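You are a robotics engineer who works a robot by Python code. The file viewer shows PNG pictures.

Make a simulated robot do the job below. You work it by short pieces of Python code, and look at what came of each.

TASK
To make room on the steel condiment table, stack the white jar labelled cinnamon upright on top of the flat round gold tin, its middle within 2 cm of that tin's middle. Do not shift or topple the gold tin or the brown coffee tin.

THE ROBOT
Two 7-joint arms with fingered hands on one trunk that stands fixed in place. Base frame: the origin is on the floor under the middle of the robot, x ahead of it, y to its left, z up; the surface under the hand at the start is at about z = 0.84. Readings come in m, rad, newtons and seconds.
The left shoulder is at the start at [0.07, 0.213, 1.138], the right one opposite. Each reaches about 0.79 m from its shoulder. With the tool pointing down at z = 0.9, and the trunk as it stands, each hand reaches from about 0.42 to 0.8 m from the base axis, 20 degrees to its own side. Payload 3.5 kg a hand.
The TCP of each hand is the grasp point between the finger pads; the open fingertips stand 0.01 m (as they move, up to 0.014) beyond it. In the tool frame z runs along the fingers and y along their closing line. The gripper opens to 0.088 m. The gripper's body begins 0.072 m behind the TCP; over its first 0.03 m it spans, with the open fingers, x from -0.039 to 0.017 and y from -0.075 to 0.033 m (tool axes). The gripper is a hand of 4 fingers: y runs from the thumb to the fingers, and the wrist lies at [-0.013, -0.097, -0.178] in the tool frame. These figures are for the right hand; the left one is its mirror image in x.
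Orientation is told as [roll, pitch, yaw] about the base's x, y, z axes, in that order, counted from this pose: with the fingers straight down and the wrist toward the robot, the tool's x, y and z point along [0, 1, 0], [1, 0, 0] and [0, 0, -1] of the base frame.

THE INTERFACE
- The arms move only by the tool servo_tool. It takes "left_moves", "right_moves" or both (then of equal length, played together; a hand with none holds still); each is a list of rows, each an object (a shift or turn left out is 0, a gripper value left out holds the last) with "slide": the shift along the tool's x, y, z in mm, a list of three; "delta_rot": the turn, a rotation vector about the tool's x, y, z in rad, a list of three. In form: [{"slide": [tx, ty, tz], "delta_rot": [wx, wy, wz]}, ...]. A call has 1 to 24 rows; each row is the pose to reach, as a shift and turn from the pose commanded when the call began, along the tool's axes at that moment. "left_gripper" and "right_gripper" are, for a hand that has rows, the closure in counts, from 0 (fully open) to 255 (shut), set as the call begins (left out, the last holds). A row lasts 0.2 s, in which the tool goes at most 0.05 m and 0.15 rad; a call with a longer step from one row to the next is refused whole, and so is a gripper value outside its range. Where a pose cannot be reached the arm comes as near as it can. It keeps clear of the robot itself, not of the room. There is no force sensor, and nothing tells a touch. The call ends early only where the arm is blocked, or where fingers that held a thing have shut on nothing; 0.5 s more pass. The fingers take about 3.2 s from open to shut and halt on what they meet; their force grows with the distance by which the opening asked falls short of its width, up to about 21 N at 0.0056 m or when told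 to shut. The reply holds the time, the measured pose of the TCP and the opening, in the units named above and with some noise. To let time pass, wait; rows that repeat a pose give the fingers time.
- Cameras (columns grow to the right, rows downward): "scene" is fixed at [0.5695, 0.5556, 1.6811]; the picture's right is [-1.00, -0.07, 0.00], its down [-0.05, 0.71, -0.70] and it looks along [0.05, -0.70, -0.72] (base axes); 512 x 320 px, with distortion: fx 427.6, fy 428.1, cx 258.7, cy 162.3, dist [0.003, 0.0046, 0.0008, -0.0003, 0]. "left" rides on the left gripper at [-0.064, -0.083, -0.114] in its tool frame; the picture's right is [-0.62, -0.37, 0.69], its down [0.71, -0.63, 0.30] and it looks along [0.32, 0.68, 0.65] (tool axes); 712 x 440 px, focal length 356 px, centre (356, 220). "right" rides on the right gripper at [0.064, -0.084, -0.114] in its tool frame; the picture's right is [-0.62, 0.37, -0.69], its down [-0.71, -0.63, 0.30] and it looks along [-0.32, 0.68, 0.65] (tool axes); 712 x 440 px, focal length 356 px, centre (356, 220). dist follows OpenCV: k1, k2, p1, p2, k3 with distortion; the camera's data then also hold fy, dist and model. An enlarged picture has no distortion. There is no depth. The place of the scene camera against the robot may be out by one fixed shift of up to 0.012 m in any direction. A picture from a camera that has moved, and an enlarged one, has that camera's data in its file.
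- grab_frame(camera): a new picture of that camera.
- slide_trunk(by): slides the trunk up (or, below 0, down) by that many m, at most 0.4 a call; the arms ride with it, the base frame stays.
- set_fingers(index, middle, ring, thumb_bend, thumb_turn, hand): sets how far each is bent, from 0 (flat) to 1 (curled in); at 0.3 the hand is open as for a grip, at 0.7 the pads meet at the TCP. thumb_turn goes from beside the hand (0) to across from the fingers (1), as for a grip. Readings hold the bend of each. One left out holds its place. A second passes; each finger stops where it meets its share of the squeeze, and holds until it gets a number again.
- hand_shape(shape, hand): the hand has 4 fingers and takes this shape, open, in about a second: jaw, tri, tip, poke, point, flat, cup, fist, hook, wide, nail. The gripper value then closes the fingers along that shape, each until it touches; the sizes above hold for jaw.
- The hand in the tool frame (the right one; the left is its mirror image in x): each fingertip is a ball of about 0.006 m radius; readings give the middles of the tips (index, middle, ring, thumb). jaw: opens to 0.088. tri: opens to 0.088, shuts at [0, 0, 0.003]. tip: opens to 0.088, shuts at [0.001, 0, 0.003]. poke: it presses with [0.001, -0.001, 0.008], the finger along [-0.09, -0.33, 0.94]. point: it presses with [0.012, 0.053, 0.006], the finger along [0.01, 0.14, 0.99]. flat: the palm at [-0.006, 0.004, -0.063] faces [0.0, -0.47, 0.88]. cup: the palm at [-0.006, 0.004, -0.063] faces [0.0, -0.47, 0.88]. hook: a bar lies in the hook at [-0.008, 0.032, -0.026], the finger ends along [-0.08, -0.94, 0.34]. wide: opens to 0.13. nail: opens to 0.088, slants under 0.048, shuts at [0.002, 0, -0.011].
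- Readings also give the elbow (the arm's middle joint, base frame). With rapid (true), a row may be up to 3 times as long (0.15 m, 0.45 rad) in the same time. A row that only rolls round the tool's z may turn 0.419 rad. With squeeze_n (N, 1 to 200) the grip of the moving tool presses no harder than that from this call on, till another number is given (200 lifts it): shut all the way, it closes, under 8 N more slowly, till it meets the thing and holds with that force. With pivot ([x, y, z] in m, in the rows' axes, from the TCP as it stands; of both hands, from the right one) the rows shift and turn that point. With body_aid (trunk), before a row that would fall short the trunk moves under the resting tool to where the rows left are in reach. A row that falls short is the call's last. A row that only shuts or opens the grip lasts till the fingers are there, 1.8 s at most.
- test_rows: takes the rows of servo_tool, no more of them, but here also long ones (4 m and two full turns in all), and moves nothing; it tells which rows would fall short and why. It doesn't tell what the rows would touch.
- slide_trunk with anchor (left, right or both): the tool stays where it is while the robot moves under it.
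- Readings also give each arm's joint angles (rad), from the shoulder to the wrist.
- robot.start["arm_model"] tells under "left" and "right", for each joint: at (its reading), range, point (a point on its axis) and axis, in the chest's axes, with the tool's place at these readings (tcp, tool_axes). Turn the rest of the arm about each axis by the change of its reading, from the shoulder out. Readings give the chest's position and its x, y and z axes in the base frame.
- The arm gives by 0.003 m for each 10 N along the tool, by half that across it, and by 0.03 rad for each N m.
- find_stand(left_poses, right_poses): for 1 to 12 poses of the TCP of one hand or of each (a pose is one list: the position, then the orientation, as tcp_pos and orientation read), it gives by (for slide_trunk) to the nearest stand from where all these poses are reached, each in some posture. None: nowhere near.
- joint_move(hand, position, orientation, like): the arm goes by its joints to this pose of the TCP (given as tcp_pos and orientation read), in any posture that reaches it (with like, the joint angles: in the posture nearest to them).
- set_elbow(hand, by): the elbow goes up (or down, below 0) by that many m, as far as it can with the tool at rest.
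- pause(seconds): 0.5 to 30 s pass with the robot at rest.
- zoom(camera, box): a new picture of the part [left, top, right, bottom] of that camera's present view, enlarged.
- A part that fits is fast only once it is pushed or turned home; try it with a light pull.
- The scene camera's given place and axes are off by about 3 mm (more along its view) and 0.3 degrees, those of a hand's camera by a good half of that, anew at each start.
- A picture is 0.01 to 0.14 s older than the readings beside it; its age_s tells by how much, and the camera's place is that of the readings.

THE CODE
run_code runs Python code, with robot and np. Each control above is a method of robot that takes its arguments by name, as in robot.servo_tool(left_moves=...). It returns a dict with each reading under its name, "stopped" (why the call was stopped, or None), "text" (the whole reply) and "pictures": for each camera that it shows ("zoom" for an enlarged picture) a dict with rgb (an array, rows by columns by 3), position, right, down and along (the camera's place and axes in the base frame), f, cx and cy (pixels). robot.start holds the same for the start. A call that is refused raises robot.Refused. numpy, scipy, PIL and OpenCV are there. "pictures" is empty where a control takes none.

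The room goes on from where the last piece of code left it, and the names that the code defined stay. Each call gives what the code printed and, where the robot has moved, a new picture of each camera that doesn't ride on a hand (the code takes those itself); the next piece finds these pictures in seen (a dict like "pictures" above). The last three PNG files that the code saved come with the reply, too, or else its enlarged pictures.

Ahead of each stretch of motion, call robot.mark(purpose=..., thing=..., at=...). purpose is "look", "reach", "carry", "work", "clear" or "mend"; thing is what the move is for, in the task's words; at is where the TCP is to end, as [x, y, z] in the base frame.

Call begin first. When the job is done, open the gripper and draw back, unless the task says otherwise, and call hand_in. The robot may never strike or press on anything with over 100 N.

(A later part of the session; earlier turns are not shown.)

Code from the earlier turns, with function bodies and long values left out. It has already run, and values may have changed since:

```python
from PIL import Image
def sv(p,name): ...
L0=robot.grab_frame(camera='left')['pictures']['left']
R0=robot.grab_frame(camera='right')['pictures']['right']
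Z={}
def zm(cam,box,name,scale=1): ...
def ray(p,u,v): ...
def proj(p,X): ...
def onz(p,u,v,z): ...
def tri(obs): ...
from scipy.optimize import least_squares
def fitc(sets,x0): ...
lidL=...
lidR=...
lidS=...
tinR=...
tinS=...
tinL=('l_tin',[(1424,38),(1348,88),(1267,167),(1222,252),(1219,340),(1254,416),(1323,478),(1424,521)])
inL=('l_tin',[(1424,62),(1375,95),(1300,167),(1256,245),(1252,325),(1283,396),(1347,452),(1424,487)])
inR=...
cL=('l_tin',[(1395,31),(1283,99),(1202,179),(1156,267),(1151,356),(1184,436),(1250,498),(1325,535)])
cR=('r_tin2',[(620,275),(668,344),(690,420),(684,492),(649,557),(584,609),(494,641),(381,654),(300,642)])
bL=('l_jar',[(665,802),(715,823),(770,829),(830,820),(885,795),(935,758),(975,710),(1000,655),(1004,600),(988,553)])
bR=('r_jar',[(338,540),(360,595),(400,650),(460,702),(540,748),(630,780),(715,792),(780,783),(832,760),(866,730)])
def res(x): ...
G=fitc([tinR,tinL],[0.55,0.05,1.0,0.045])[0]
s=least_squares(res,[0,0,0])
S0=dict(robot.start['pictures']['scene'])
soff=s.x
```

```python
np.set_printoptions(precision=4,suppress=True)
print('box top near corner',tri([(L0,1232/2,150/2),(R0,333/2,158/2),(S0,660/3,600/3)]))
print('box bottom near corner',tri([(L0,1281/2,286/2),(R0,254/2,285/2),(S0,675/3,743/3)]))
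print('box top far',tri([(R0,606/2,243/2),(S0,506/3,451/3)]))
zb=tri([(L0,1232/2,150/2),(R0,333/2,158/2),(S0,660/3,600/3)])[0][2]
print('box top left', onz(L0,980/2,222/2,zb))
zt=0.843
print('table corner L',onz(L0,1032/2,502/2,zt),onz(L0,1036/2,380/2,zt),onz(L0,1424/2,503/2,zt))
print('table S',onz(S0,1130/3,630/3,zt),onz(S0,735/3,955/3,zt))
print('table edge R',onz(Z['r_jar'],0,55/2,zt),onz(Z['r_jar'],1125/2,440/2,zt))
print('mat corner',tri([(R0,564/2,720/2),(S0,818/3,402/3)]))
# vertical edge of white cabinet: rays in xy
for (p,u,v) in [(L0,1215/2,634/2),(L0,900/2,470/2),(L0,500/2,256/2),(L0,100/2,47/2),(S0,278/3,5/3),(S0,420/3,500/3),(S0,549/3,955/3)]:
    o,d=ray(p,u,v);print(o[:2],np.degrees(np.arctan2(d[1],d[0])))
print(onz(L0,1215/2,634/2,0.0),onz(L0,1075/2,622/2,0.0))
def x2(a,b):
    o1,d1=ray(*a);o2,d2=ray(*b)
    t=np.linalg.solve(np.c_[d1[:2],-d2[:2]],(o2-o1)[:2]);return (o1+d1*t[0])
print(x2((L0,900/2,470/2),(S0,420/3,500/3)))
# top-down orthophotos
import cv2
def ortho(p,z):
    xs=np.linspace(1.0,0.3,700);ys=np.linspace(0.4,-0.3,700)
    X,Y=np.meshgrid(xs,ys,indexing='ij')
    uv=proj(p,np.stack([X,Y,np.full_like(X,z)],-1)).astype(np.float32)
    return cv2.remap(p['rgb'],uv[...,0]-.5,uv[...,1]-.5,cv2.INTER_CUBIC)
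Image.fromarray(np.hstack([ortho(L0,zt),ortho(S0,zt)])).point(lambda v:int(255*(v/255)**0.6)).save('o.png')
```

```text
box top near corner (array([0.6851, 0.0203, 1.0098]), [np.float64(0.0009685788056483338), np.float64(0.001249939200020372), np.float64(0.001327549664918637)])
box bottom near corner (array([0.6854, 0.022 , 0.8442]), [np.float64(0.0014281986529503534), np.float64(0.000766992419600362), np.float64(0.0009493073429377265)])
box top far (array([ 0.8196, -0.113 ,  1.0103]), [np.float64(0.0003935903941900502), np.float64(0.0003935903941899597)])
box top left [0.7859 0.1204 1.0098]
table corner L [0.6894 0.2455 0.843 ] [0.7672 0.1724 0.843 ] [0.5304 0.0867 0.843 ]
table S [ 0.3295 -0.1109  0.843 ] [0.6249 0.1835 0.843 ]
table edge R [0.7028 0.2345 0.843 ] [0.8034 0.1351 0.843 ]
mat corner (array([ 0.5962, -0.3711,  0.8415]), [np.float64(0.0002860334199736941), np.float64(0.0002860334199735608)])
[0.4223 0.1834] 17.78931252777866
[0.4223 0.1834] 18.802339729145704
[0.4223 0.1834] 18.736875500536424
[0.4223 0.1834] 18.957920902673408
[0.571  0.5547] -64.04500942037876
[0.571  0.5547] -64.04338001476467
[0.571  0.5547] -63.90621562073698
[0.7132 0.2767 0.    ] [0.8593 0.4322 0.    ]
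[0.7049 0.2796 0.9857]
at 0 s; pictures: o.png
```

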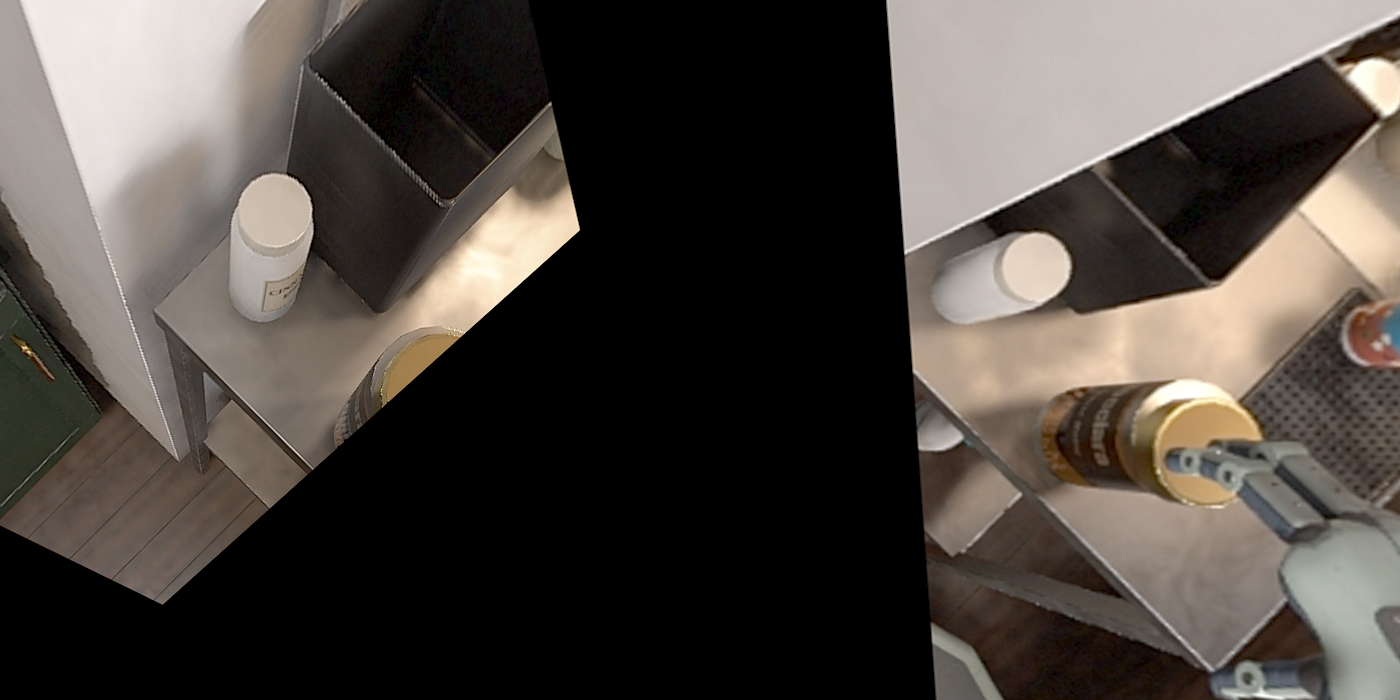

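```python
from scipy.spatial.transform import Rotation as Rot, Slerp
B=np.array([[0,1,0],[1,0,0],[0,0,-1.]]).T
def Rof(rpy): return Rot.from_euler('xyz',rpy).as_matrix()@B
def rpyof(R): return Rot.from_matrix(R@B.T).as_euler('xyz')
def rows(p0,R0_,poses):
    return [{'slide':(R0_.T@(np.array(p)-p0)*1000).tolist(),'delta_rot':Rot.from_matrix(R0_.T@R).as_rotvec().tolist()} for p,R in poses]
M=robot.start['arm_model']['left']
CP=np.array(robot.start['chest position']);CA=np.array(robot.start['chest axes']).T
def fk(q):
    T=np.eye(3);t=np.zeros(3);pts=[]
    for i in range(7):
        a=np.array(M['axis'][i]);p=np.array(M['point'][i])
        pts.append(CP+CA@(T@p+t))
        Ri=Rot.from_rotvec(a/np.linalg.norm(a)*(q[i]-M['at'][i])).as_matrix()
        t=T@(p-Ri@p)+t;T=T@Ri
    return CP+CA@(T@np.array(M['tcp'])+t),CA@T@np.array(M['tool_axes']).T,np.array(pts)
print(fk(M['at']))
rg=np.array(M['range'])
def ik(p,R,q0):
    def f(q):
        a,b,_=fk(q);return np.r_[(a-p)*10,Rot.from_matrix(b@R.T).as_rotvec(),0.01*(q-q0)]
    s=least_squares(f,np.clip(q0,rg[:,0]+.021,rg[:,1]-.021),bounds=(rg[:,0]+.02,rg[:,1]-.02));return s.x,np.linalg.norm(s.fun[:6])
P0=np.array(robot.start['left_tcp_pos']);RR0=Rof(robot.start['left_orientation'])
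J=np.array([0.7088,0.1379]);T=np.array([0.552,0.0217])
for yaw in (10,20,30):
    Rg=Rof([0,0,np.radians(yaw)])
    poses=[([0.6,0.17,1.18],Rg),([*J,1.05],Rg),([*J,0.935],Rg),([J[0]-0.02,J[1],1.13],Rg),([*T,1.13],Rof([0,0,0])),([*T,1.10],Rof([0,0,0]))]
    print(yaw,robot.test_rows(left_moves=rows(P0,RR0,poses))['text'])
    q=np.array(M['at'])
    for p,R in poses:
        q,e=ik(np.array(p),R,q);print(q,round(e,4),fk(q)[2][3])
# jar profile overlay
im=cv2.cvtColor(np.array(Image.open('l_jar.png')),cv2.COLOR_RGB2BGR)
def circ(c,z,r,n=90):
    a=np.linspace(0,2*np.pi,n);return np.c_[c[0]+r*np.cos(a),c[1]+r*np.sin(a),np.full(n,z)]
for nm in ('l_jar','r_jar'):
    im=np.array(Image.open(nm+'.png'))
    for z,r,col in [(0.9685,0.029,(255,0,0)),(0.954,0.029,(0,255,0)),(0.943,0.0345,(0,0,255)),(0.849,0.0345,(255,255,0)),(0.843,0.031,(0,255,255))]:
        cv2.polylines(im,[(proj(Z[nm],circ(J,z,r))*2).astype(np.int32)],True,col,1)
    Image.fromarray(im).save(nm+'_ov.png')
```

```text
(array([0.5014, 0.2488, 1.3011]), array([[-0.0008,  1.    ,  0.0013],
       [ 1.    ,  0.0008,  0.0001],
       [ 0.0001,  0.0013, -1.    ]]), array([[0.07  , 0.146 , 1.1376],
       [0.07  , 0.2135, 1.1376],
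       [0.0909, 0.2464, 1.2171],
       [0.1627, 0.3055, 1.4038],
       [0.3467, 0.2235, 1.5005],
       [0.4043, 0.2613, 1.4787],
       [0.4374, 0.2614, 1.4348]]))
10 every row is in reach
left fingertips at the last pose, as now bent (base frame): [[0.6, 0.016, 1.098], [0.601, 0.03, 1.097], [0.601, 0.044, 1.1], [0.501, 0.021, 1.098]]
[ 2.5276  0.2211  0.8001  1.227   1.0952 -0.4612 -0.4413] 0.0001 [0.255  0.2581 1.365 ]
[ 2.0638 -0.0475  0.5983  0.6842  0.8371 -0.5161 -0.4174] 0.0003 [0.3403 0.1833 1.2557]
[ 1.9039  0.014   0.6319  0.8315  0.7246 -0.2565 -0.3292] 0.0001 [0.3567 0.2007 1.2121]
[ 2.2208 -0.0823  0.5058  0.6789  0.8528 -0.7083 -0.406 ] 0.0002 [0.3185 0.1754 1.2947]
[ 2.5708  0.0176  0.8665  1.4797  0.9014 -0.4118 -0.095 ] 0.0002 [0.2454 0.1968 1.376 ]
[ 2.5287  0.0284  0.8648  1.5446  0.8804 -0.3286 -0.0511] 0.0 [0.2554 0.2    1.3686]
20 every row is in reach
left fingertips at the last pose, as now bent (base frame): [[0.6, 0.016, 1.098], [0.601, 0.03, 1.097], [0.601, 0.044, 1.1], [0.501, 0.021, 1.098]]
[ 2.5146  0.1387  0.7744  1.1636  1.1825 -0.4714 -0.3204] 0.0001 [0.2599 0.2344 1.3644]
[ 2.0329 -0.1537  0.4404  0.5828  0.8642 -0.625  -0.2277] 0.0005 [0.341  0.1563 1.2433]
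[ 1.8899 -0.0916  0.5075  0.7491  0.7713 -0.3418 -0.1197] 0.0001 [0.3557 0.1726 1.2053]
[ 2.1987 -0.1809  0.3294  0.6142  0.836  -0.8203 -0.1947] 0.0002 [0.3197 0.1513 1.2849]
[ 2.6307 -0.0285  0.7568  1.5055  0.7651 -0.4615 -0.0183] 0.0002 [0.2323 0.1853 1.3841]
[ 2.59   -0.0217  0.7562  1.5671  0.7485 -0.376   0.0205] 0.0 [0.2423 0.1874 1.3774]
30 every row is in reach
left fingertips at the last pose, as now bent (base frame): [[0.6, 0.016, 1.098], [0.601, 0.03, 1.097], [0.601, 0.044, 1.1], [0.501, 0.021, 1.098]]
[ 2.4881  0.0423  0.7299  1.063   1.274  -0.512  -0.2258] 0.0001 [0.2669 0.2068 1.3592]
[ 1.9837 -0.2609  0.1629  0.4868  0.7894 -0.8299  0.0505] 0.0008 [0.3415 0.133  1.2253]
[ 1.8571 -0.2163  0.274   0.6485  0.7454 -0.5256  0.1469] 0.0002 [0.3527 0.1427 1.1918]
[ 2.1619 -0.2741  0.0849  0.5553  0.7297 -0.9895  0.0852] 0.0002 [0.3214 0.1314 1.2715]
[ 2.7156 -0.1169  0.5841  1.5393  0.5293 -0.5226  0.1148] 0.0002 [0.2123 0.1633 1.3928]
[ 2.6776 -0.1172  0.585   1.5966  0.5206 -0.4351  0.1449] 0.0 [0.2219 0.1632 1.3872]
at 0 s; pictures: scene, l_jar_ov.png, r_jar_ov.png
```

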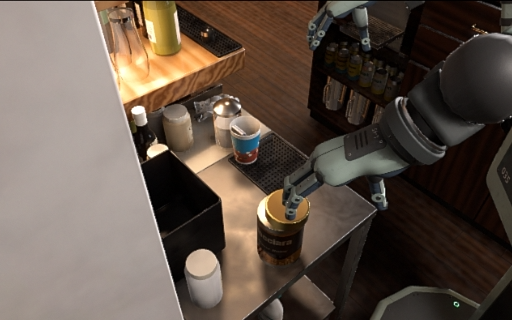

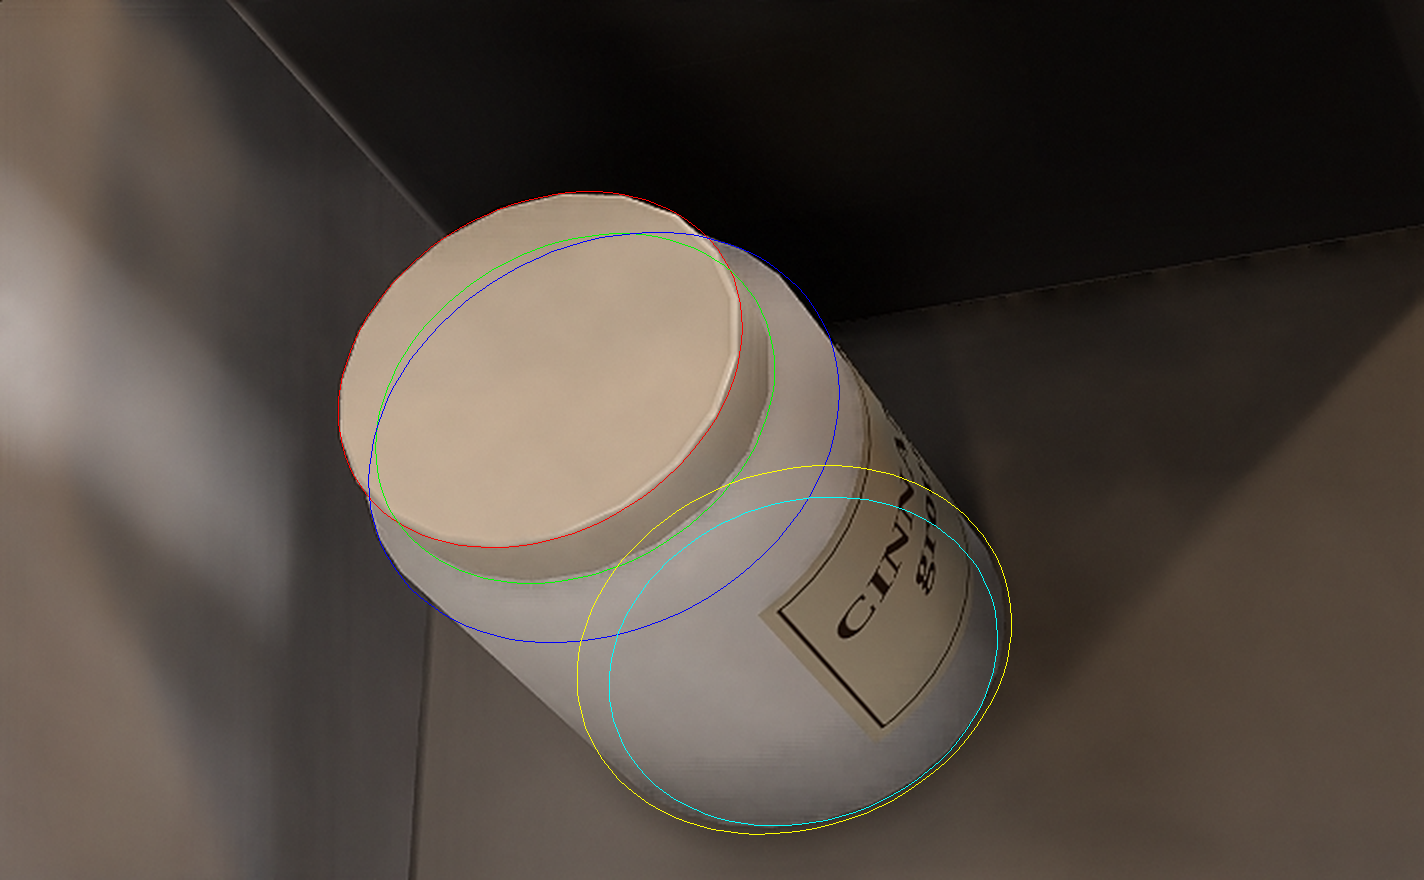

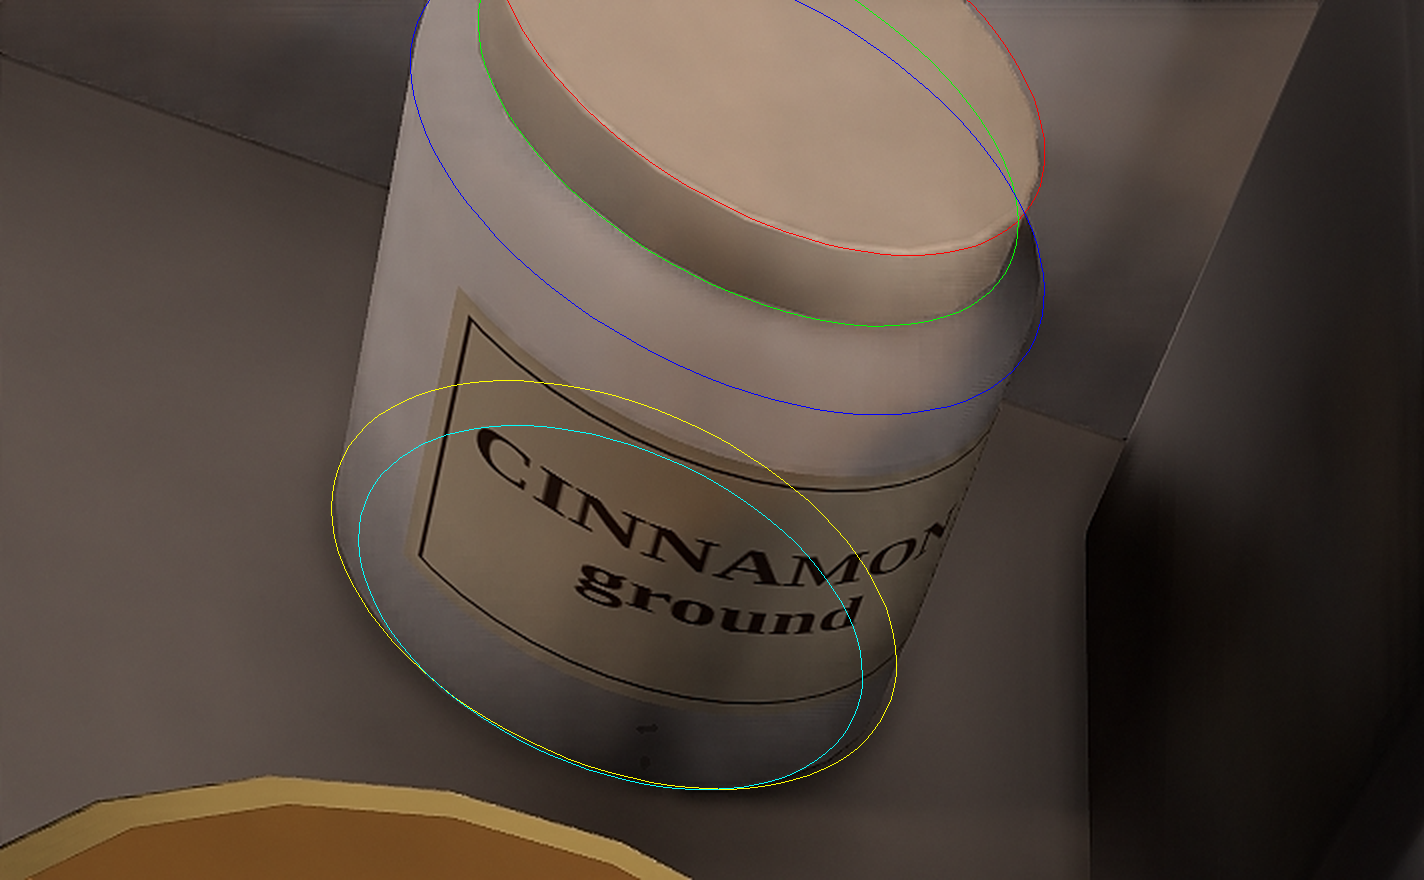

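```python
PR=np.array(robot.start['right_tcp_pos'])
p=zm('scene',[295,0,405,68],'s_rh',2)
p=dict(p);p['position']=p['position']+soff
im=np.array(Image.open('s_rh.png'))
def jarprofile(c,top):
    pr=[(-.034,-.12),(-.034,-.025),(-.029,-.0145),(-.029,0),(.029,0),(.029,-.0145),(.034,-.025),(.034,-.12)]
    return np.array([[c[0]+a,c[1],top+b] for a,b in pr])
cv2.polylines(im,[(proj(p,jarprofile(PR+[0,0.003,0],PR[2]+0.0335))*2).astype(np.int32)],False,(255,0,0),1)
for t in robot.start['right_fingertips']:
    cv2.circle(im,tuple((proj(p,PR+B@np.array(t))*2).astype(int).tolist()),3,(0,255,0),-1)
Image.fromarray(im).save('s_rh.png')
p=zm('scene',[270,110,430,230],'s_lh',2)
p=dict(p);p['position']=p['position']+soff
im=np.array(Image.open('s_lh.png'))
cv2.polylines(im,[(proj(p,jarprofile(P0+[0,0.003,0],P0[2]+0.0335))*2).astype(np.int32)],False,(255,0,0),1)
for t in robot.start['left_fingertips']:
    cv2.circle(im,tuple((proj(p,P0+B@np.array(t))*2).astype(int).tolist()),3,(0,255,0),-1)
Image.fromarray(im).save('s_lh.png')
```

```text
s_rh (320, 512, 3) {'position': array([0.5695, 0.5556, 1.6811]), 'right': array([-0.9975, -0.0712,  0.    ]), 'down': array([-0.0509,  0.7137, -0.6986]), 'along': array([ 0.0497, -0.6969, -0.7155]), 'f': 1990.6, 'cx': -169.2, 'cy': 753.4, 'age_s': 0.105}
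s_lh (320, 512, 3) {'position': array([0.5695, 0.5556, 1.6811]), 'right': array([-0.9975, -0.0712,  0.    ]), 'down': array([-0.0509,  0.7137, -0.6986]), 'along': array([ 0.0497, -0.6969, -0.7155]), 'f': 1141.6, 'cx': 12.1, 'cy': 139.5, 'age_s': 0.105}
at 0 s; pictures: s_rh.png, s_lh.png
```

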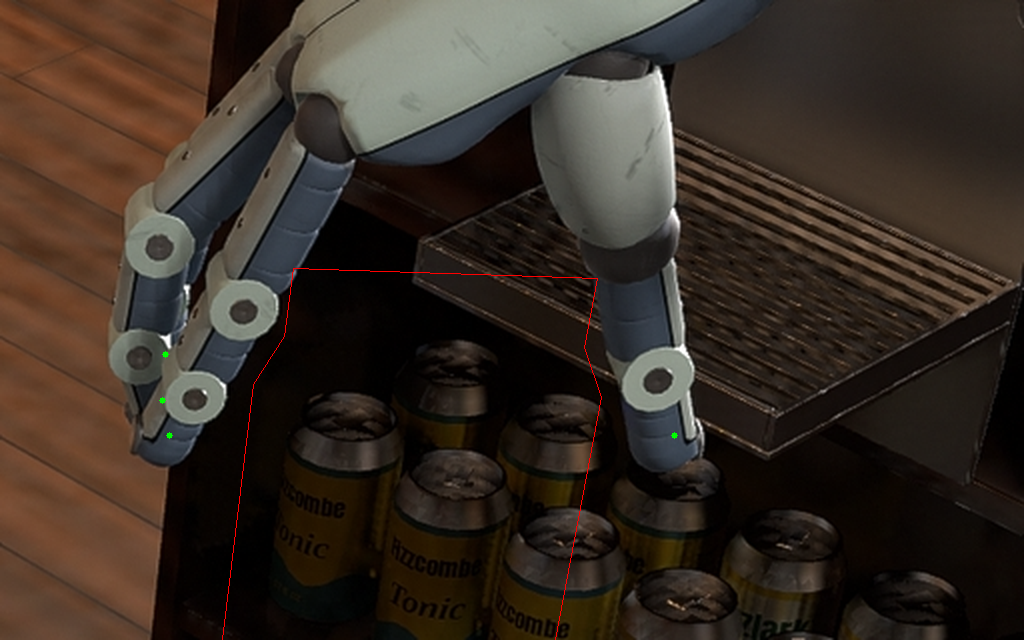

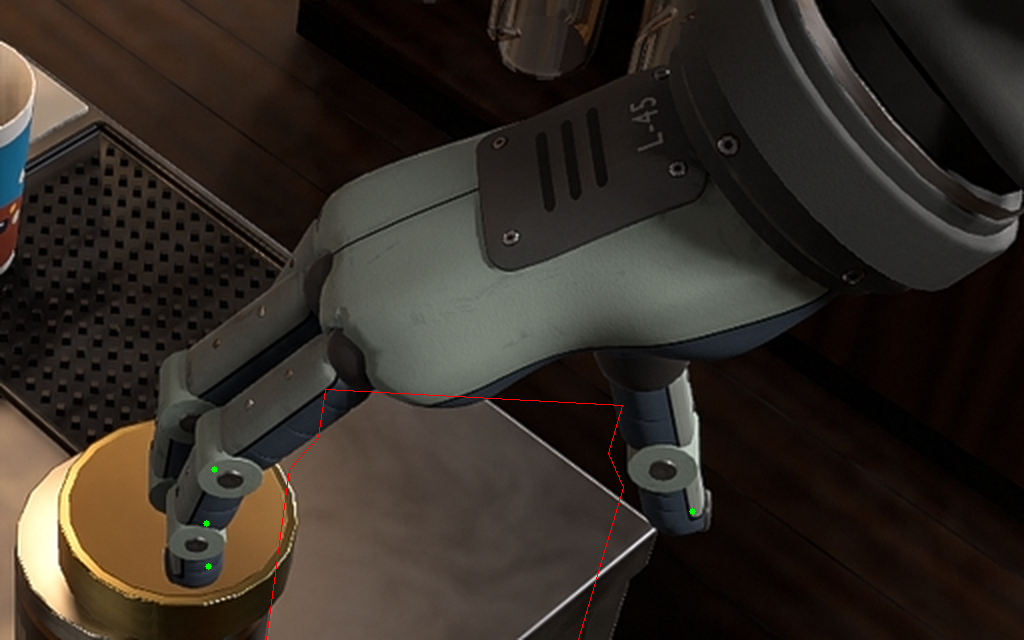

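```python
from scipy.special import comb
cmdP=P0.copy();cmdR=Rof([0,0,0])
def bez(ctrl,R1,n,Rs=None):
    ctrl=np.array(ctrl,float);k=len(ctrl)-1
    u=np.linspace(0,1,600)
    C=sum(comb(k,i)*(u**i*(1-u)**(k-i))[:,None]*ctrl[i] for i in range(k+1))
    s=np.r_[0,np.cumsum(np.linalg.norm(np.diff(C,axis=0),axis=1))];s/=s[-1]
    t=np.arange(1,n+1)/n;e=t*t*(3-2*t)
    sl=Slerp([0,1],Rot.from_matrix([cmdR if Rs is None else Rs,R1]))
    return [(np.array([np.interp(x,s,C[:,j]) for j in range(3)]),sl(min(x,1)).as_matrix()) for x in e]
def go(poses,**kw):
    global cmdP,cmdR,last
    last=robot.servo_tool(left_moves=rows(cmdP,cmdR,poses),**kw)
    cmdP,cmdR=np.array(poses[-1][0]),poses[-1][1]
    print('stopped',last['stopped'],'cmd',cmdP,rpyof(cmdR))
    print('\n'.join(l for l in last['text'].split('\n') if not l.startswith('right')))
    return last
Rg=Rof([0,0,np.radians(20)])
grasp=np.array([*J,0.964])-Rg[:,0]*0.0045
pre=grasp+[0,0,0.05]
path=bez([cmdP,[0.62,0.17,1.24],pre+[0,0,0.11],pre],Rg,15)
print(robot.test_rows(left_moves=rows(cmdP,cmdR,path))['text'])
robot.mark(purpose='reach',thing='white jar labelled cinnamon',at=grasp.tolist())
go(path)
L1=robot.grab_frame(camera='left')['pictures']['left'];sv(L1,'l.png')
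zm('scene',[130,190,290,310],'s_pre',2);
```

```text
every row is in reach
left fingertips at the last pose, as now bent (base frame): [[0.757, 0.145, 1.012], [0.753, 0.158, 1.011], [0.749, 0.172, 1.014], [0.662, 0.116, 1.013]]
stopped None cmd [0.7103 0.1337 1.014 ] [0.     0.     0.3491]
time: 3.5
left_tcp_pos: [0.712, 0.1331, 1.0129]
left_orientation: [0.004, 0.003, 0.344]
left_opening: 0.0874
left_shape: jaw
left_bend: [0.3, 0.3, 0.3, 0.3, 0.97]
left_fingertips: [[-0.005, 0.0488, 0.0024], [0.0091, 0.0503, 0.0032], [0.0228, 0.0499, -0.0004], [0.0006, -0.0501, 0.0009]]
left_joint angles: [1.977, -0.126, 0.565, 0.609, 0.92, -0.478, -0.281]
left_elbow: [0.3459, 0.1605, 1.229]
left joints allow a turn about the tool's z of: [1.222, -0.175]
trunk travel left (down, up): [-0.701, 0.139]
chest position: [0.0034, -0.0016, 1.1377]
chest axes: [[1.0, 0.0, -0.0033], [0.0, 1.0, 0.0005], [0.0033, -0.0005, 1.0]]
s_pre (320, 512, 3) {'position': array([0.5695, 0.5556, 1.6811]), 'right': array([-0.9975, -0.0712,  0.    ]), 'down': array([-0.0509,  0.7137, -0.6986]), 'along': array([ 0.0497, -0.6969, -0.7155]), 'f': 1142.4, 'cx': 385.8, 'cy': -73.9, 'age_s': 0.088}
at 4 s; pictures: scene, l.png, s_pre.png
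```

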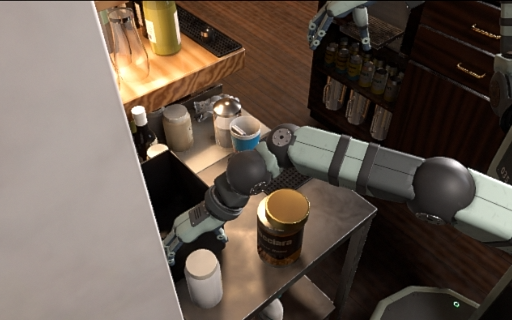

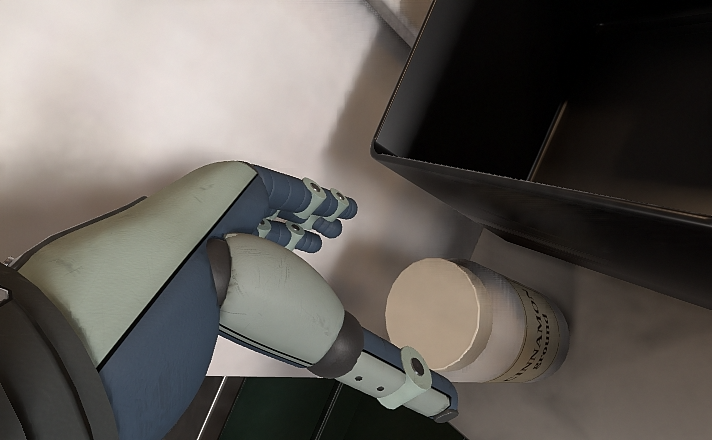

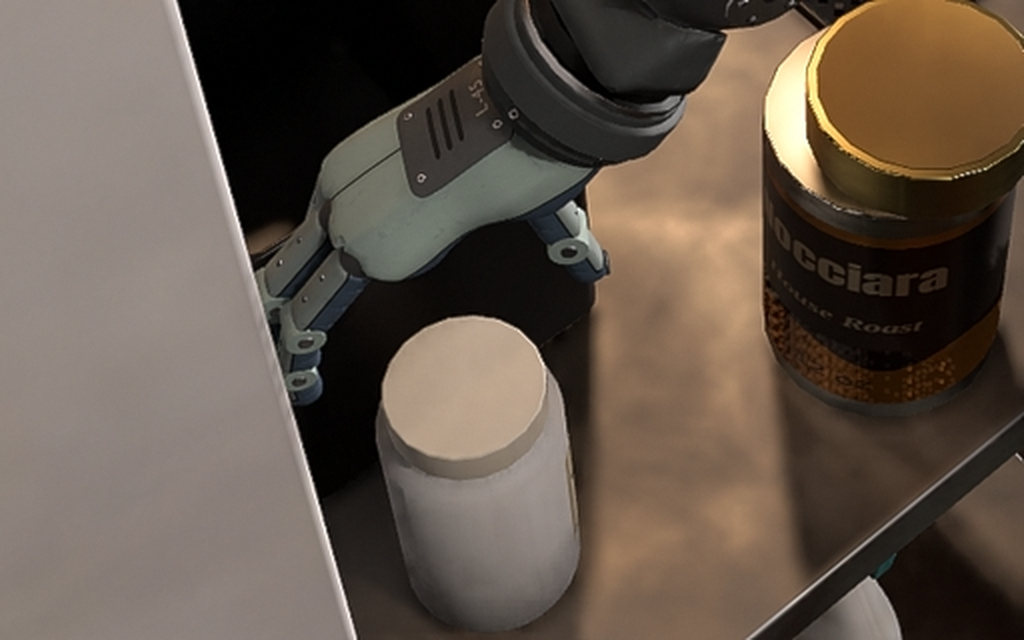

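```python
prof=[(0.9685,0.029,(255,0,0)),(0.954,0.029,(0,255,0)),(0.943,0.034,(0,0,255)),(0.849,0.034,(255,255,0)),(0.843,0.031,(0,255,255))]
def ov(nm,circs,scene=False,sc=2):
    p=dict(Z[nm])
    if scene:p['position']=p['position']+soff
    im=np.array(Image.open(nm+'.png'))
    for c,z,r,col in circs:
        cv2.polylines(im,[np.round(proj(p,circ(c,z,r))*sc).astype(np.int32)],True,col,1)
    Image.fromarray(im).save(nm+'.png')
zm('left',[350,240,600,395],'l_pre',2)
ov('l_pre',[(J,z,r,c) for z,r,c in prof])
zm('scene',[220,180,348,270],'s_tin0',2)
ov('s_tin0',[(T,1.0065,0.0445,(255,0,0)),([0.5628,0.0173],0.9823,0.0496,(0,255,0)),([0.5628,0.0173],0.843,0.0496,(0,255,255))],True)
```

```text
l_pre (440, 712, 3) {'position': array([0.6562, 0.0423, 1.1271]), 'right': array([-0.1378, -0.7052, -0.6955]), 'down': array([-0.8347,  0.4607, -0.3016]), 'along': array([ 0.5332,  0.5389, -0.6521]), 'f': 1009.8, 'cx': 18.2, 'cy': -56.8, 'age_s': 0.085}
s_tin0 (320, 512, 3) {'position': array([0.5695, 0.5556, 1.6811]), 'right': array([-0.9975, -0.0712,  0.    ]), 'down': array([-0.0509,  0.7137, -0.6986]), 'along': array([ 0.0497, -0.6969, -0.7155]), 'f': 1523.2, 'cx': 165.8, 'cy': -63.0, 'age_s': 0.088}
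at 4 s; pictures: l_pre.png, s_tin0.png
```

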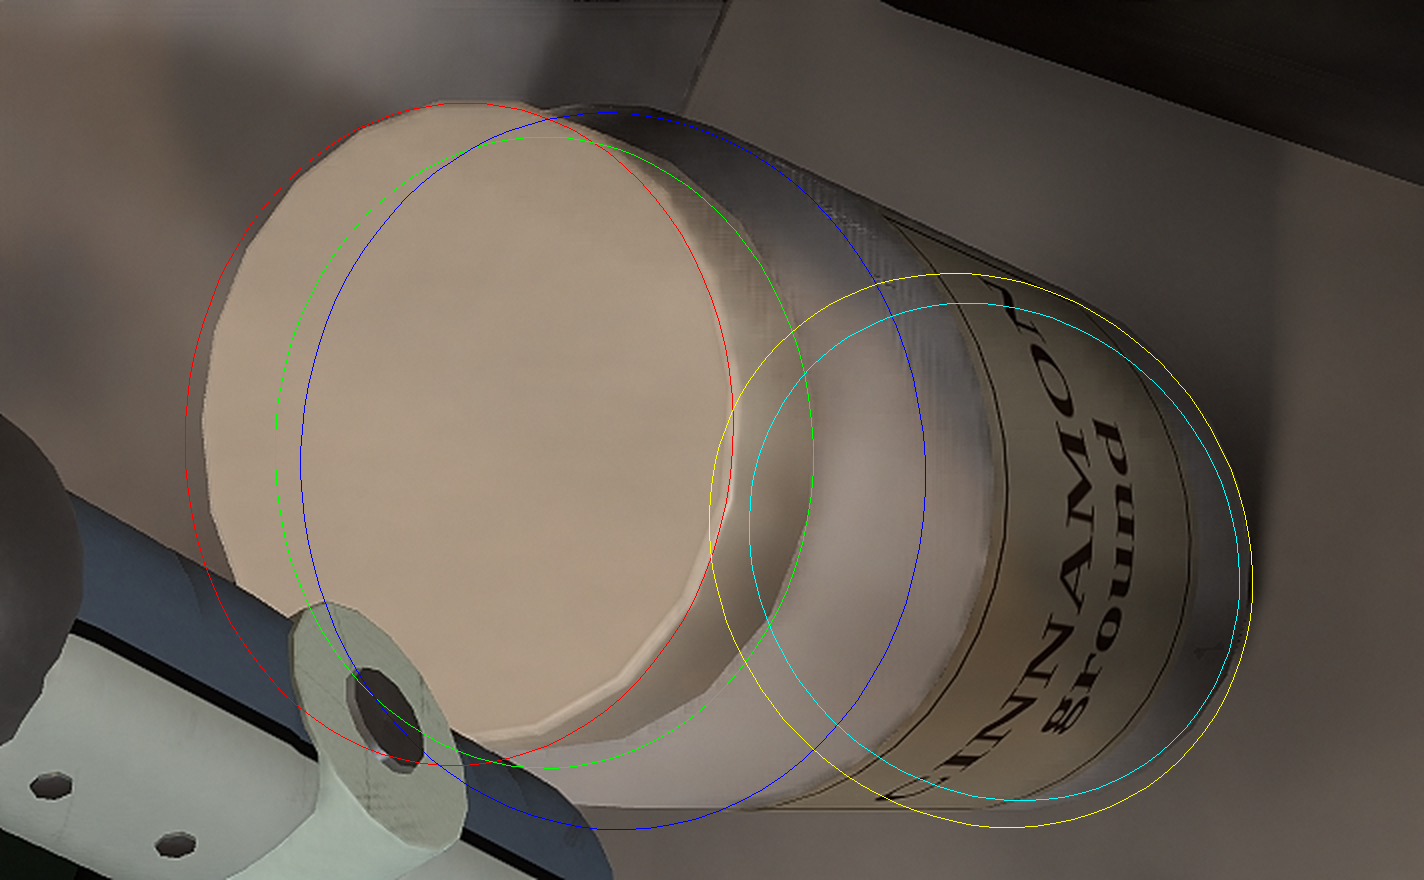

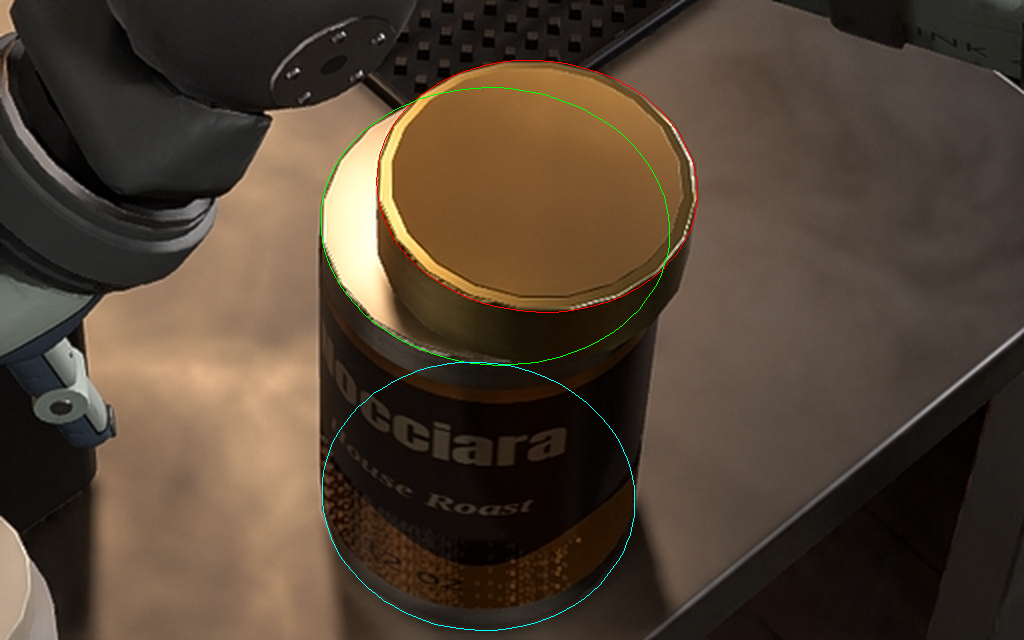

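```python
lidP=('l_pre',[(440,101),(521,101),(600,131),(670,192),(720,283),(742,390),(733,502),(694,604),(626,690),(538,736),(213,520),(202,425),(213,335),(247,247),(297,179),(363,128)])
print(fitc([lidP,lidL,lidR],[0.7,0.1,0.95,0.03])[0],fitc([lidP,lidL],[0.7,0.1,0.95,0.03])[0])
robot.mark(purpose='reach',thing='white jar labelled cinnamon',at=grasp.tolist())
go(bez([cmdP,grasp],Rg,5))
zm('left',[250,150,550,440],'l_g0',2)
go([(cmdP,cmdR)],left_gripper=255,squeeze_n=15)
Gread=last
zm('left',[250,150,550,440],'l_g1',2)
zm('scene',[150,225,262,315],'s_g1',2);
```

```text
[0.7097 0.1378 0.9668 0.0289] [0.7103 0.1376 0.9661 0.029 ]
stopped None cmd [0.7103 0.1337 0.964 ] [0.     0.     0.3491]
time: 5.8
left_tcp_pos: [0.7109, 0.1341, 0.9656]
left_orientation: [0.005, 0.001, 0.352]
left_opening: 0.0874
left_shape: jaw
left_bend: [0.3, 0.3, 0.3, 0.3, 0.97]
left_fingertips: [[-0.005, 0.0488, 0.0024], [0.0091, 0.0503, 0.0032], [0.0228, 0.0499, -0.0004], [0.0006, -0.0501, 0.0009]]
left_joint angles: [1.925, -0.086, 0.606, 0.707, 0.883, -0.344, -0.223]
left_elbow: [0.3514, 0.1709, 1.2163]
left joints allow a turn about the tool's z of: [1.222, -0.175]
trunk travel left (down, up): [-0.701, 0.139]
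chest position: [0.0033, -0.0015, 1.1377]
chest axes: [[1.0, 0.0, -0.0032], [0.0, 1.0, 0.0003], [0.0032, -0.0003, 1.0]]
l_g0 (440, 712, 3) {'position': array([0.6548, 0.0426, 1.0785]), 'right': array([-0.1346, -0.7072, -0.6941]), 'down': array([-0.8385,  0.4545, -0.3004]), 'along': array([ 0.5279,  0.5417, -0.6542]), 'f': 539.7, 'cx': 289.2, 'cy': 106.2, 'age_s': 0.095}
stopped None cmd [0.7103 0.1337 0.964 ] [0.     0.     0.3491]
time: 7.8
left_tcp_pos: [0.7111, 0.1338, 0.9652]
left_orientation: [0.005, 0.001, 0.351]
left_opening: 0.0498
left_shape: jaw
left_bend: [0.48, 0.46, 0.5, 0.48, 0.99]
left_fingertips: [[-0.005, 0.0296, 0.0032], [0.0093, 0.0331, 0.0032], [0.0229, 0.0283, 0.0008], [-0.0007, -0.0311, 0.0031]]
left_joint angles: [1.923, -0.087, 0.606, 0.707, 0.883, -0.346, -0.223]
left_elbow: [0.3538, 0.1706, 1.2165]
left joints allow a turn about the tool's z of: [1.222, -0.175]
trunk travel left (down, up): [-0.701, 0.139]
chest position: [0.0035, -0.0017, 1.1377]
chest axes: [[1.0, 0.0, -0.0035], [0.0, 1.0, 0.0005], [0.0035, -0.0005, 1.0]]
l_g1 (440, 712, 3) {'position': array([0.6551, 0.0423, 1.0782]), 'right': array([-0.1358, -0.7071, -0.6941]), 'down': array([-0.8384,  0.4552, -0.2997]), 'along': array([ 0.5278,  0.5413, -0.6546]), 'f': 539.7, 'cx': 289.2, 'cy': 106.2, 'age_s': 0.111}
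s_g1 (320, 512, 3) {'position': array([0.5695, 0.5556, 1.6811]), 'right': array([-0.9975, -0.0712,  0.    ]), 'down': array([-0.0509,  0.7137, -0.6986]), 'along': array([ 0.0497, -0.6969, -0.7155]), 'f': 1524.6, 'cx': 443.6, 'cy': -223.1, 'age_s': 0.08}
at 8 s; pictures: scene, l_g0.png, l_g1.png, s_g1.png
```

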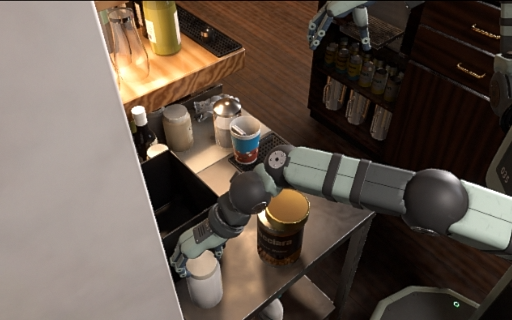

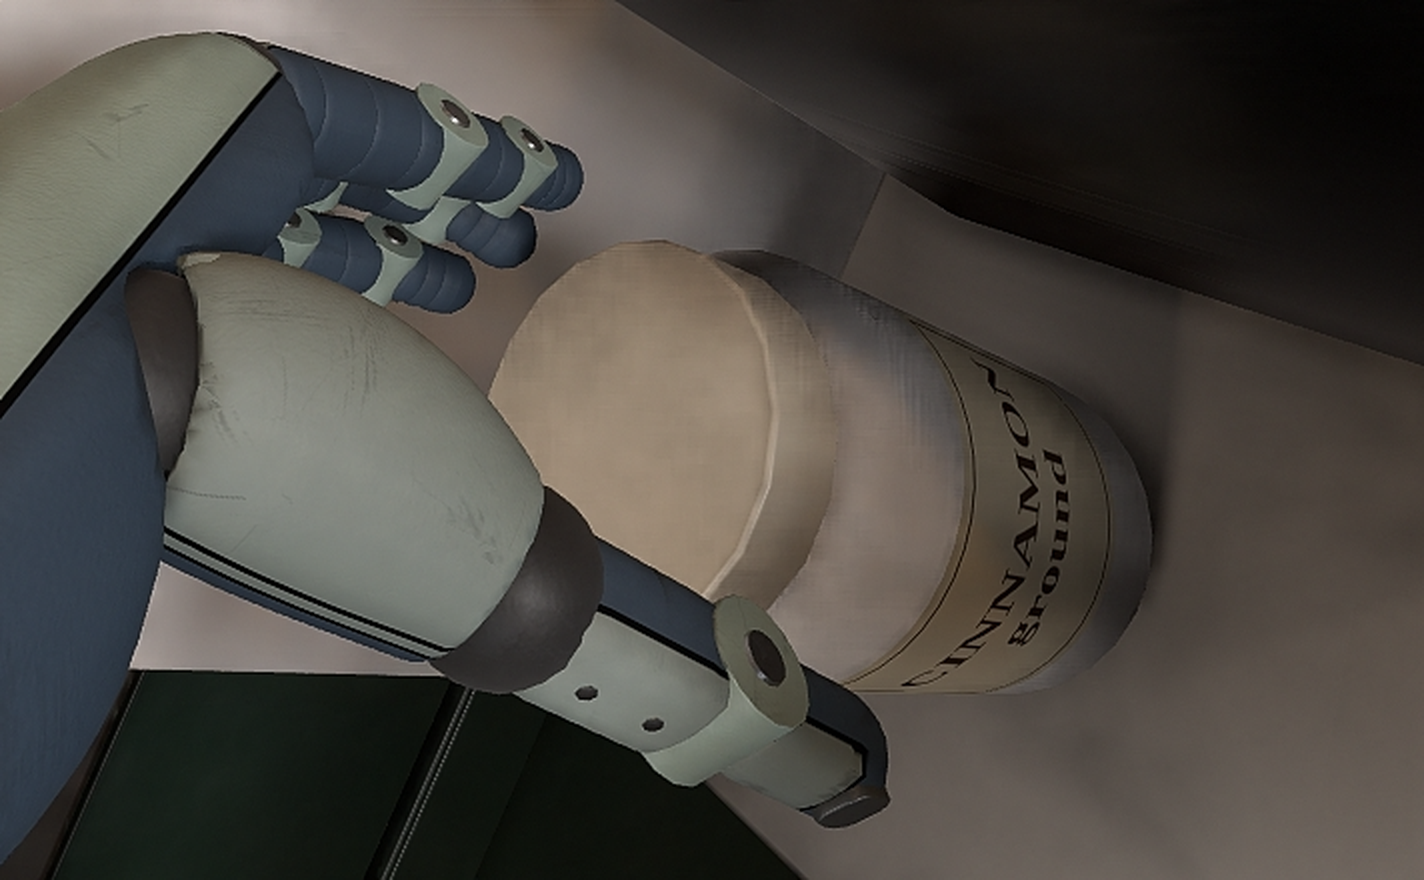

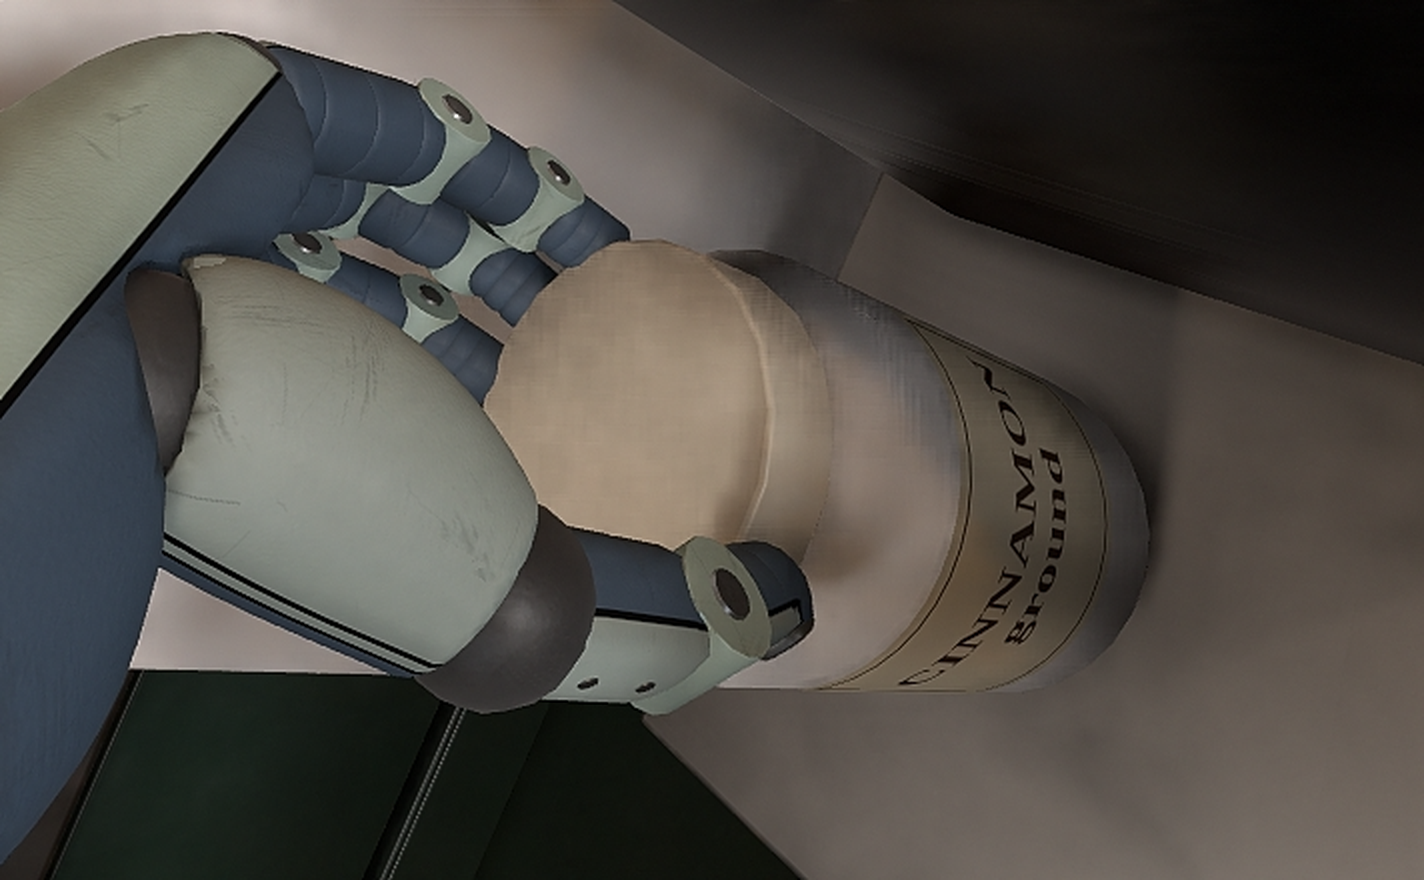

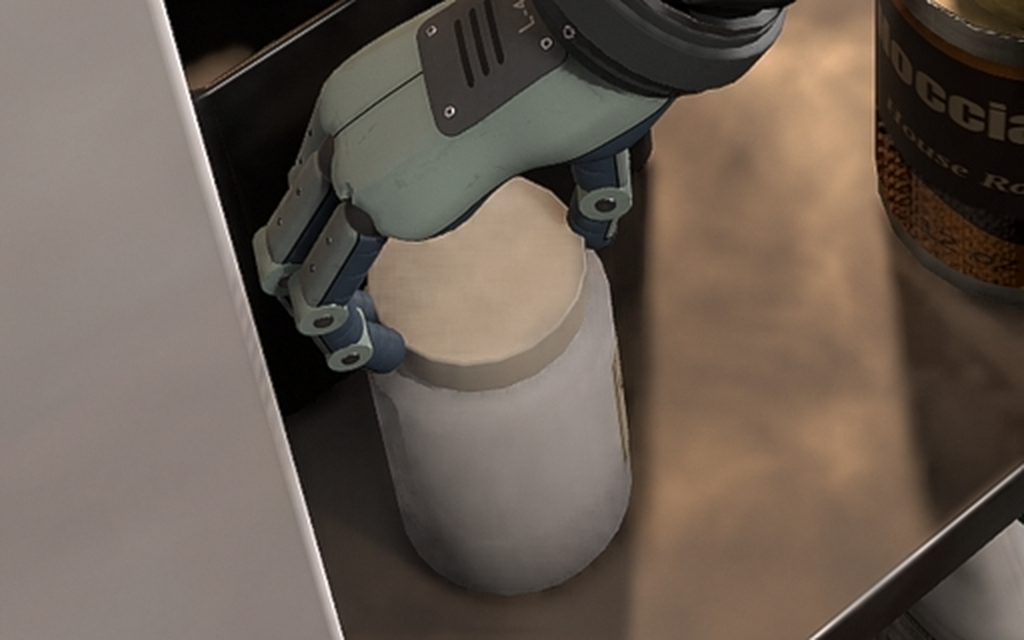

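```python
Pg=np.array(Gread['left_tcp_pos']);Rgm=Rof(Gread['left_orientation'])
J=np.array([0.7100,0.1380])
base_t=Rgm.T@(np.array([*J,0.843])-Pg);axis_t=Rgm.T@np.array([0,0,1.]);print(base_t,axis_t)
for yaw in (20,0,-5):
    Rp=Rof([0,0,np.radians(yaw)])
    Rpm=Rot.from_euler('z',np.radians(yaw-20)).as_matrix()@Rgm
    place=np.array([*T,1.006])-Rpm@base_t
    above=place+[0,0,0.02]
    path=bez([cmdP,cmdP+[0,0.005,0.12],[0.69,0.15,1.20],[0.62,0.08,1.20],above+[0,0,0.04],above],Rp,22)
    q=np.array(Gread['left_joint angles'])
    for p,R in path:
        q,e=ik(p,R,q)
        b=p+R@base_t
        if yaw==-5: print(b,'tin gap',round(np.hypot(b[0]-.5628,b[1]-.0173)-.05-.034,3),'box gap',round((0.66-(b[0]-b[1]))/2**.5-.034,3))
    print(yaw,place,q,'\n',fk(q)[2][3:])
    print(robot.test_rows(left_moves=rows(cmdP,cmdR,path))['text'])
```

```text
[0.0037 0.0005 0.1222] [ 0.005 -0.001 -1.   ]
20 [0.5531 0.0175 1.1282] [ 2.5098 -0.1506  0.9362  1.2053  1.2541 -0.4858  0.0013] 
 [[ 0.2541  0.1463  1.36  ]
 [ 0.3962 -0.0261  1.3567]
 [ 0.4577 -0.0038  1.3259]
 [ 0.4888  0.0076  1.282 ]]
every row is in reach
left fingertips at the last pose, as now bent (base frame): [[0.582, 0.022, 1.145], [0.58, 0.036, 1.145], [0.571, 0.048, 1.148], [0.523, 0.005, 1.145]]
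0 [0.5516 0.0174 1.1282] [ 2.5377  0.0277  0.9657  1.397   1.0313 -0.4145 -0.1862] 
 [[0.2514 0.198  1.3716]
 [0.392  0.0246 1.3616]
 [0.4547 0.03   1.3259]
 [0.4878 0.03   1.282 ]]
every row is in reach
left fingertips at the last pose, as now bent (base frame): [[0.581, 0.012, 1.145], [0.584, 0.026, 1.145], [0.579, 0.04, 1.148], [0.52, 0.016, 1.145]]
[0.7096 0.1374 0.844 ] tin gap 0.106 box gap 0.028
[0.7096 0.1377 0.8505] tin gap 0.106 box gap 0.028
[0.7094 0.1382 0.8608] tin gap 0.106 box gap 0.029
[0.7091 0.1388 0.8744] tin gap 0.106 box gap 0.029
[0.7082 0.1394 0.891 ] tin gap 0.106 box gap 0.031
[0.7067 0.1399 0.9101] tin gap 0.105 box gap 0.032
[0.7041 0.14   0.9312] tin gap 0.103 box gap 0.034
[0.7    0.1392 0.9538] tin gap 0.1 box gap 0.036
[0.6939 0.137  0.9771] tin gap 0.094 box gap 0.039
[0.6852 0.1325 1.0002] tin gap 0.084 box gap 0.042
[0.6734 0.1251 1.0215] tin gap 0.071 box gap 0.045
[0.6586 0.1145 1.0391] tin gap 0.052 box gap 0.048
[0.6416 0.1011 1.0515] tin gap 0.031 box gap 0.05
[0.624  0.0862 1.0587] tin gap 0.008 box gap 0.052
[0.6069 0.0713 1.0613] tin gap -0.014 box gap 0.054
[0.5911 0.0571 1.0603] tin gap -0.035 box gap 0.055
[0.5773 0.0445 1.0565] tin gap -0.053 box gap 0.056
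[0.566  0.034  1.0505] tin gap -0.067 box gap 0.057
[0.5578 0.0264 1.0427] tin gap -0.074 box gap 0.057
[0.5534 0.0223 1.0345] tin gap -0.073 box gap 0.057
[0.5522 0.0212 1.0282] tin gap -0.073 box gap 0.057
[0.5521 0.0211 1.026 ] tin gap -0.073 box gap 0.057
-5 [0.5512 0.0174 1.1282] [ 2.5403  0.0648  0.9627  1.4262  0.9748 -0.4119 -0.2468] 
 [[0.2511 0.209  1.3723]
 [0.3931 0.0368 1.362 ]
 [0.4558 0.0384 1.3259]
 [0.4888 0.0356 1.282 ]]
every row is in reach
left fingertips at the last pose, as now bent (base frame): [[0.58, 0.009, 1.145], [0.584, 0.023, 1.145], [0.58, 0.037, 1.148], [0.519, 0.018, 1.145]]
at 8 s; pictures: scene
```

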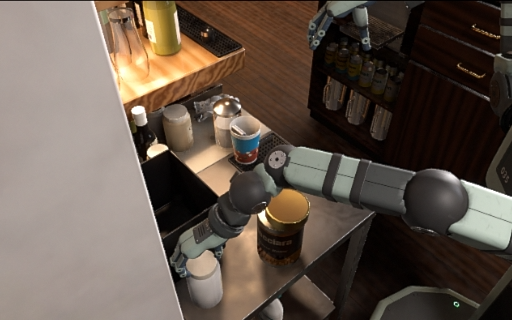

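```python
Rp=Rof([0,0,0]);Rpm=Rot.from_euler('z',np.radians(-20)).as_matrix()@Rgm
place=np.array([*T,1.006])-Rpm@base_t
robot.mark(purpose='carry',thing='white jar labelled cinnamon',at=place.tolist())
go(bez([cmdP,cmdP+[-0.001,0.001,0.035]],Rg,4))
zm('left',[250,150,550,440],'l_g2',2)
zm('scene',[150,215,262,305],'s_g2',2);
```

```text
stopped None cmd [0.7093 0.1347 0.999 ] [0.     0.     0.3491]
time: 9.1
left_tcp_pos: [0.7097, 0.1326, 0.9984]
left_orientation: [0.005, 0.003, 0.352]
left_opening: 0.0482
left_shape: jaw
left_bend: [0.48, 0.46, 0.51, 0.49, 0.99]
left_fingertips: [[-0.005, 0.0296, 0.0032], [0.009, 0.0324, 0.0026], [0.0229, 0.0283, 0.0008], [-0.0007, -0.0311, 0.0031]]
left_joint angles: [1.96, -0.094, 0.648, 0.648, 0.958, -0.386, -0.304]
left_elbow: [0.346, 0.1705, 1.2269]
left joints allow a turn about the tool's z of: [1.222, -0.175]
trunk travel left (down, up): [-0.701, 0.139]
chest position: [0.0043, -0.0003, 1.1377]
chest axes: [[1.0, 0.0, -0.004], [0.0, 1.0, 0.0004], [0.004, -0.0004, 1.0]]
l_g2 (440, 712, 3) {'position': array([0.6529, 0.0437, 1.1119]), 'right': array([-0.1354, -0.7068, -0.6943]), 'down': array([-0.8389,  0.4547, -0.2992]), 'along': array([ 0.5272,  0.5419, -0.6545]), 'f': 539.7, 'cx': 289.2, 'cy': 106.2, 'age_s': 0.084}
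s_g2 (320, 512, 3) {'position': array([0.5695, 0.5556, 1.6811]), 'right': array([-0.9975, -0.0712,  0.    ]), 'down': array([-0.0509,  0.7137, -0.6986]), 'along': array([ 0.0497, -0.6969, -0.7155]), 'f': 1524.6, 'cx': 443.6, 'cy': -187.6, 'age_s': 0.086}
at 9 s; pictures: scene, l_g2.png, s_g2.png
```

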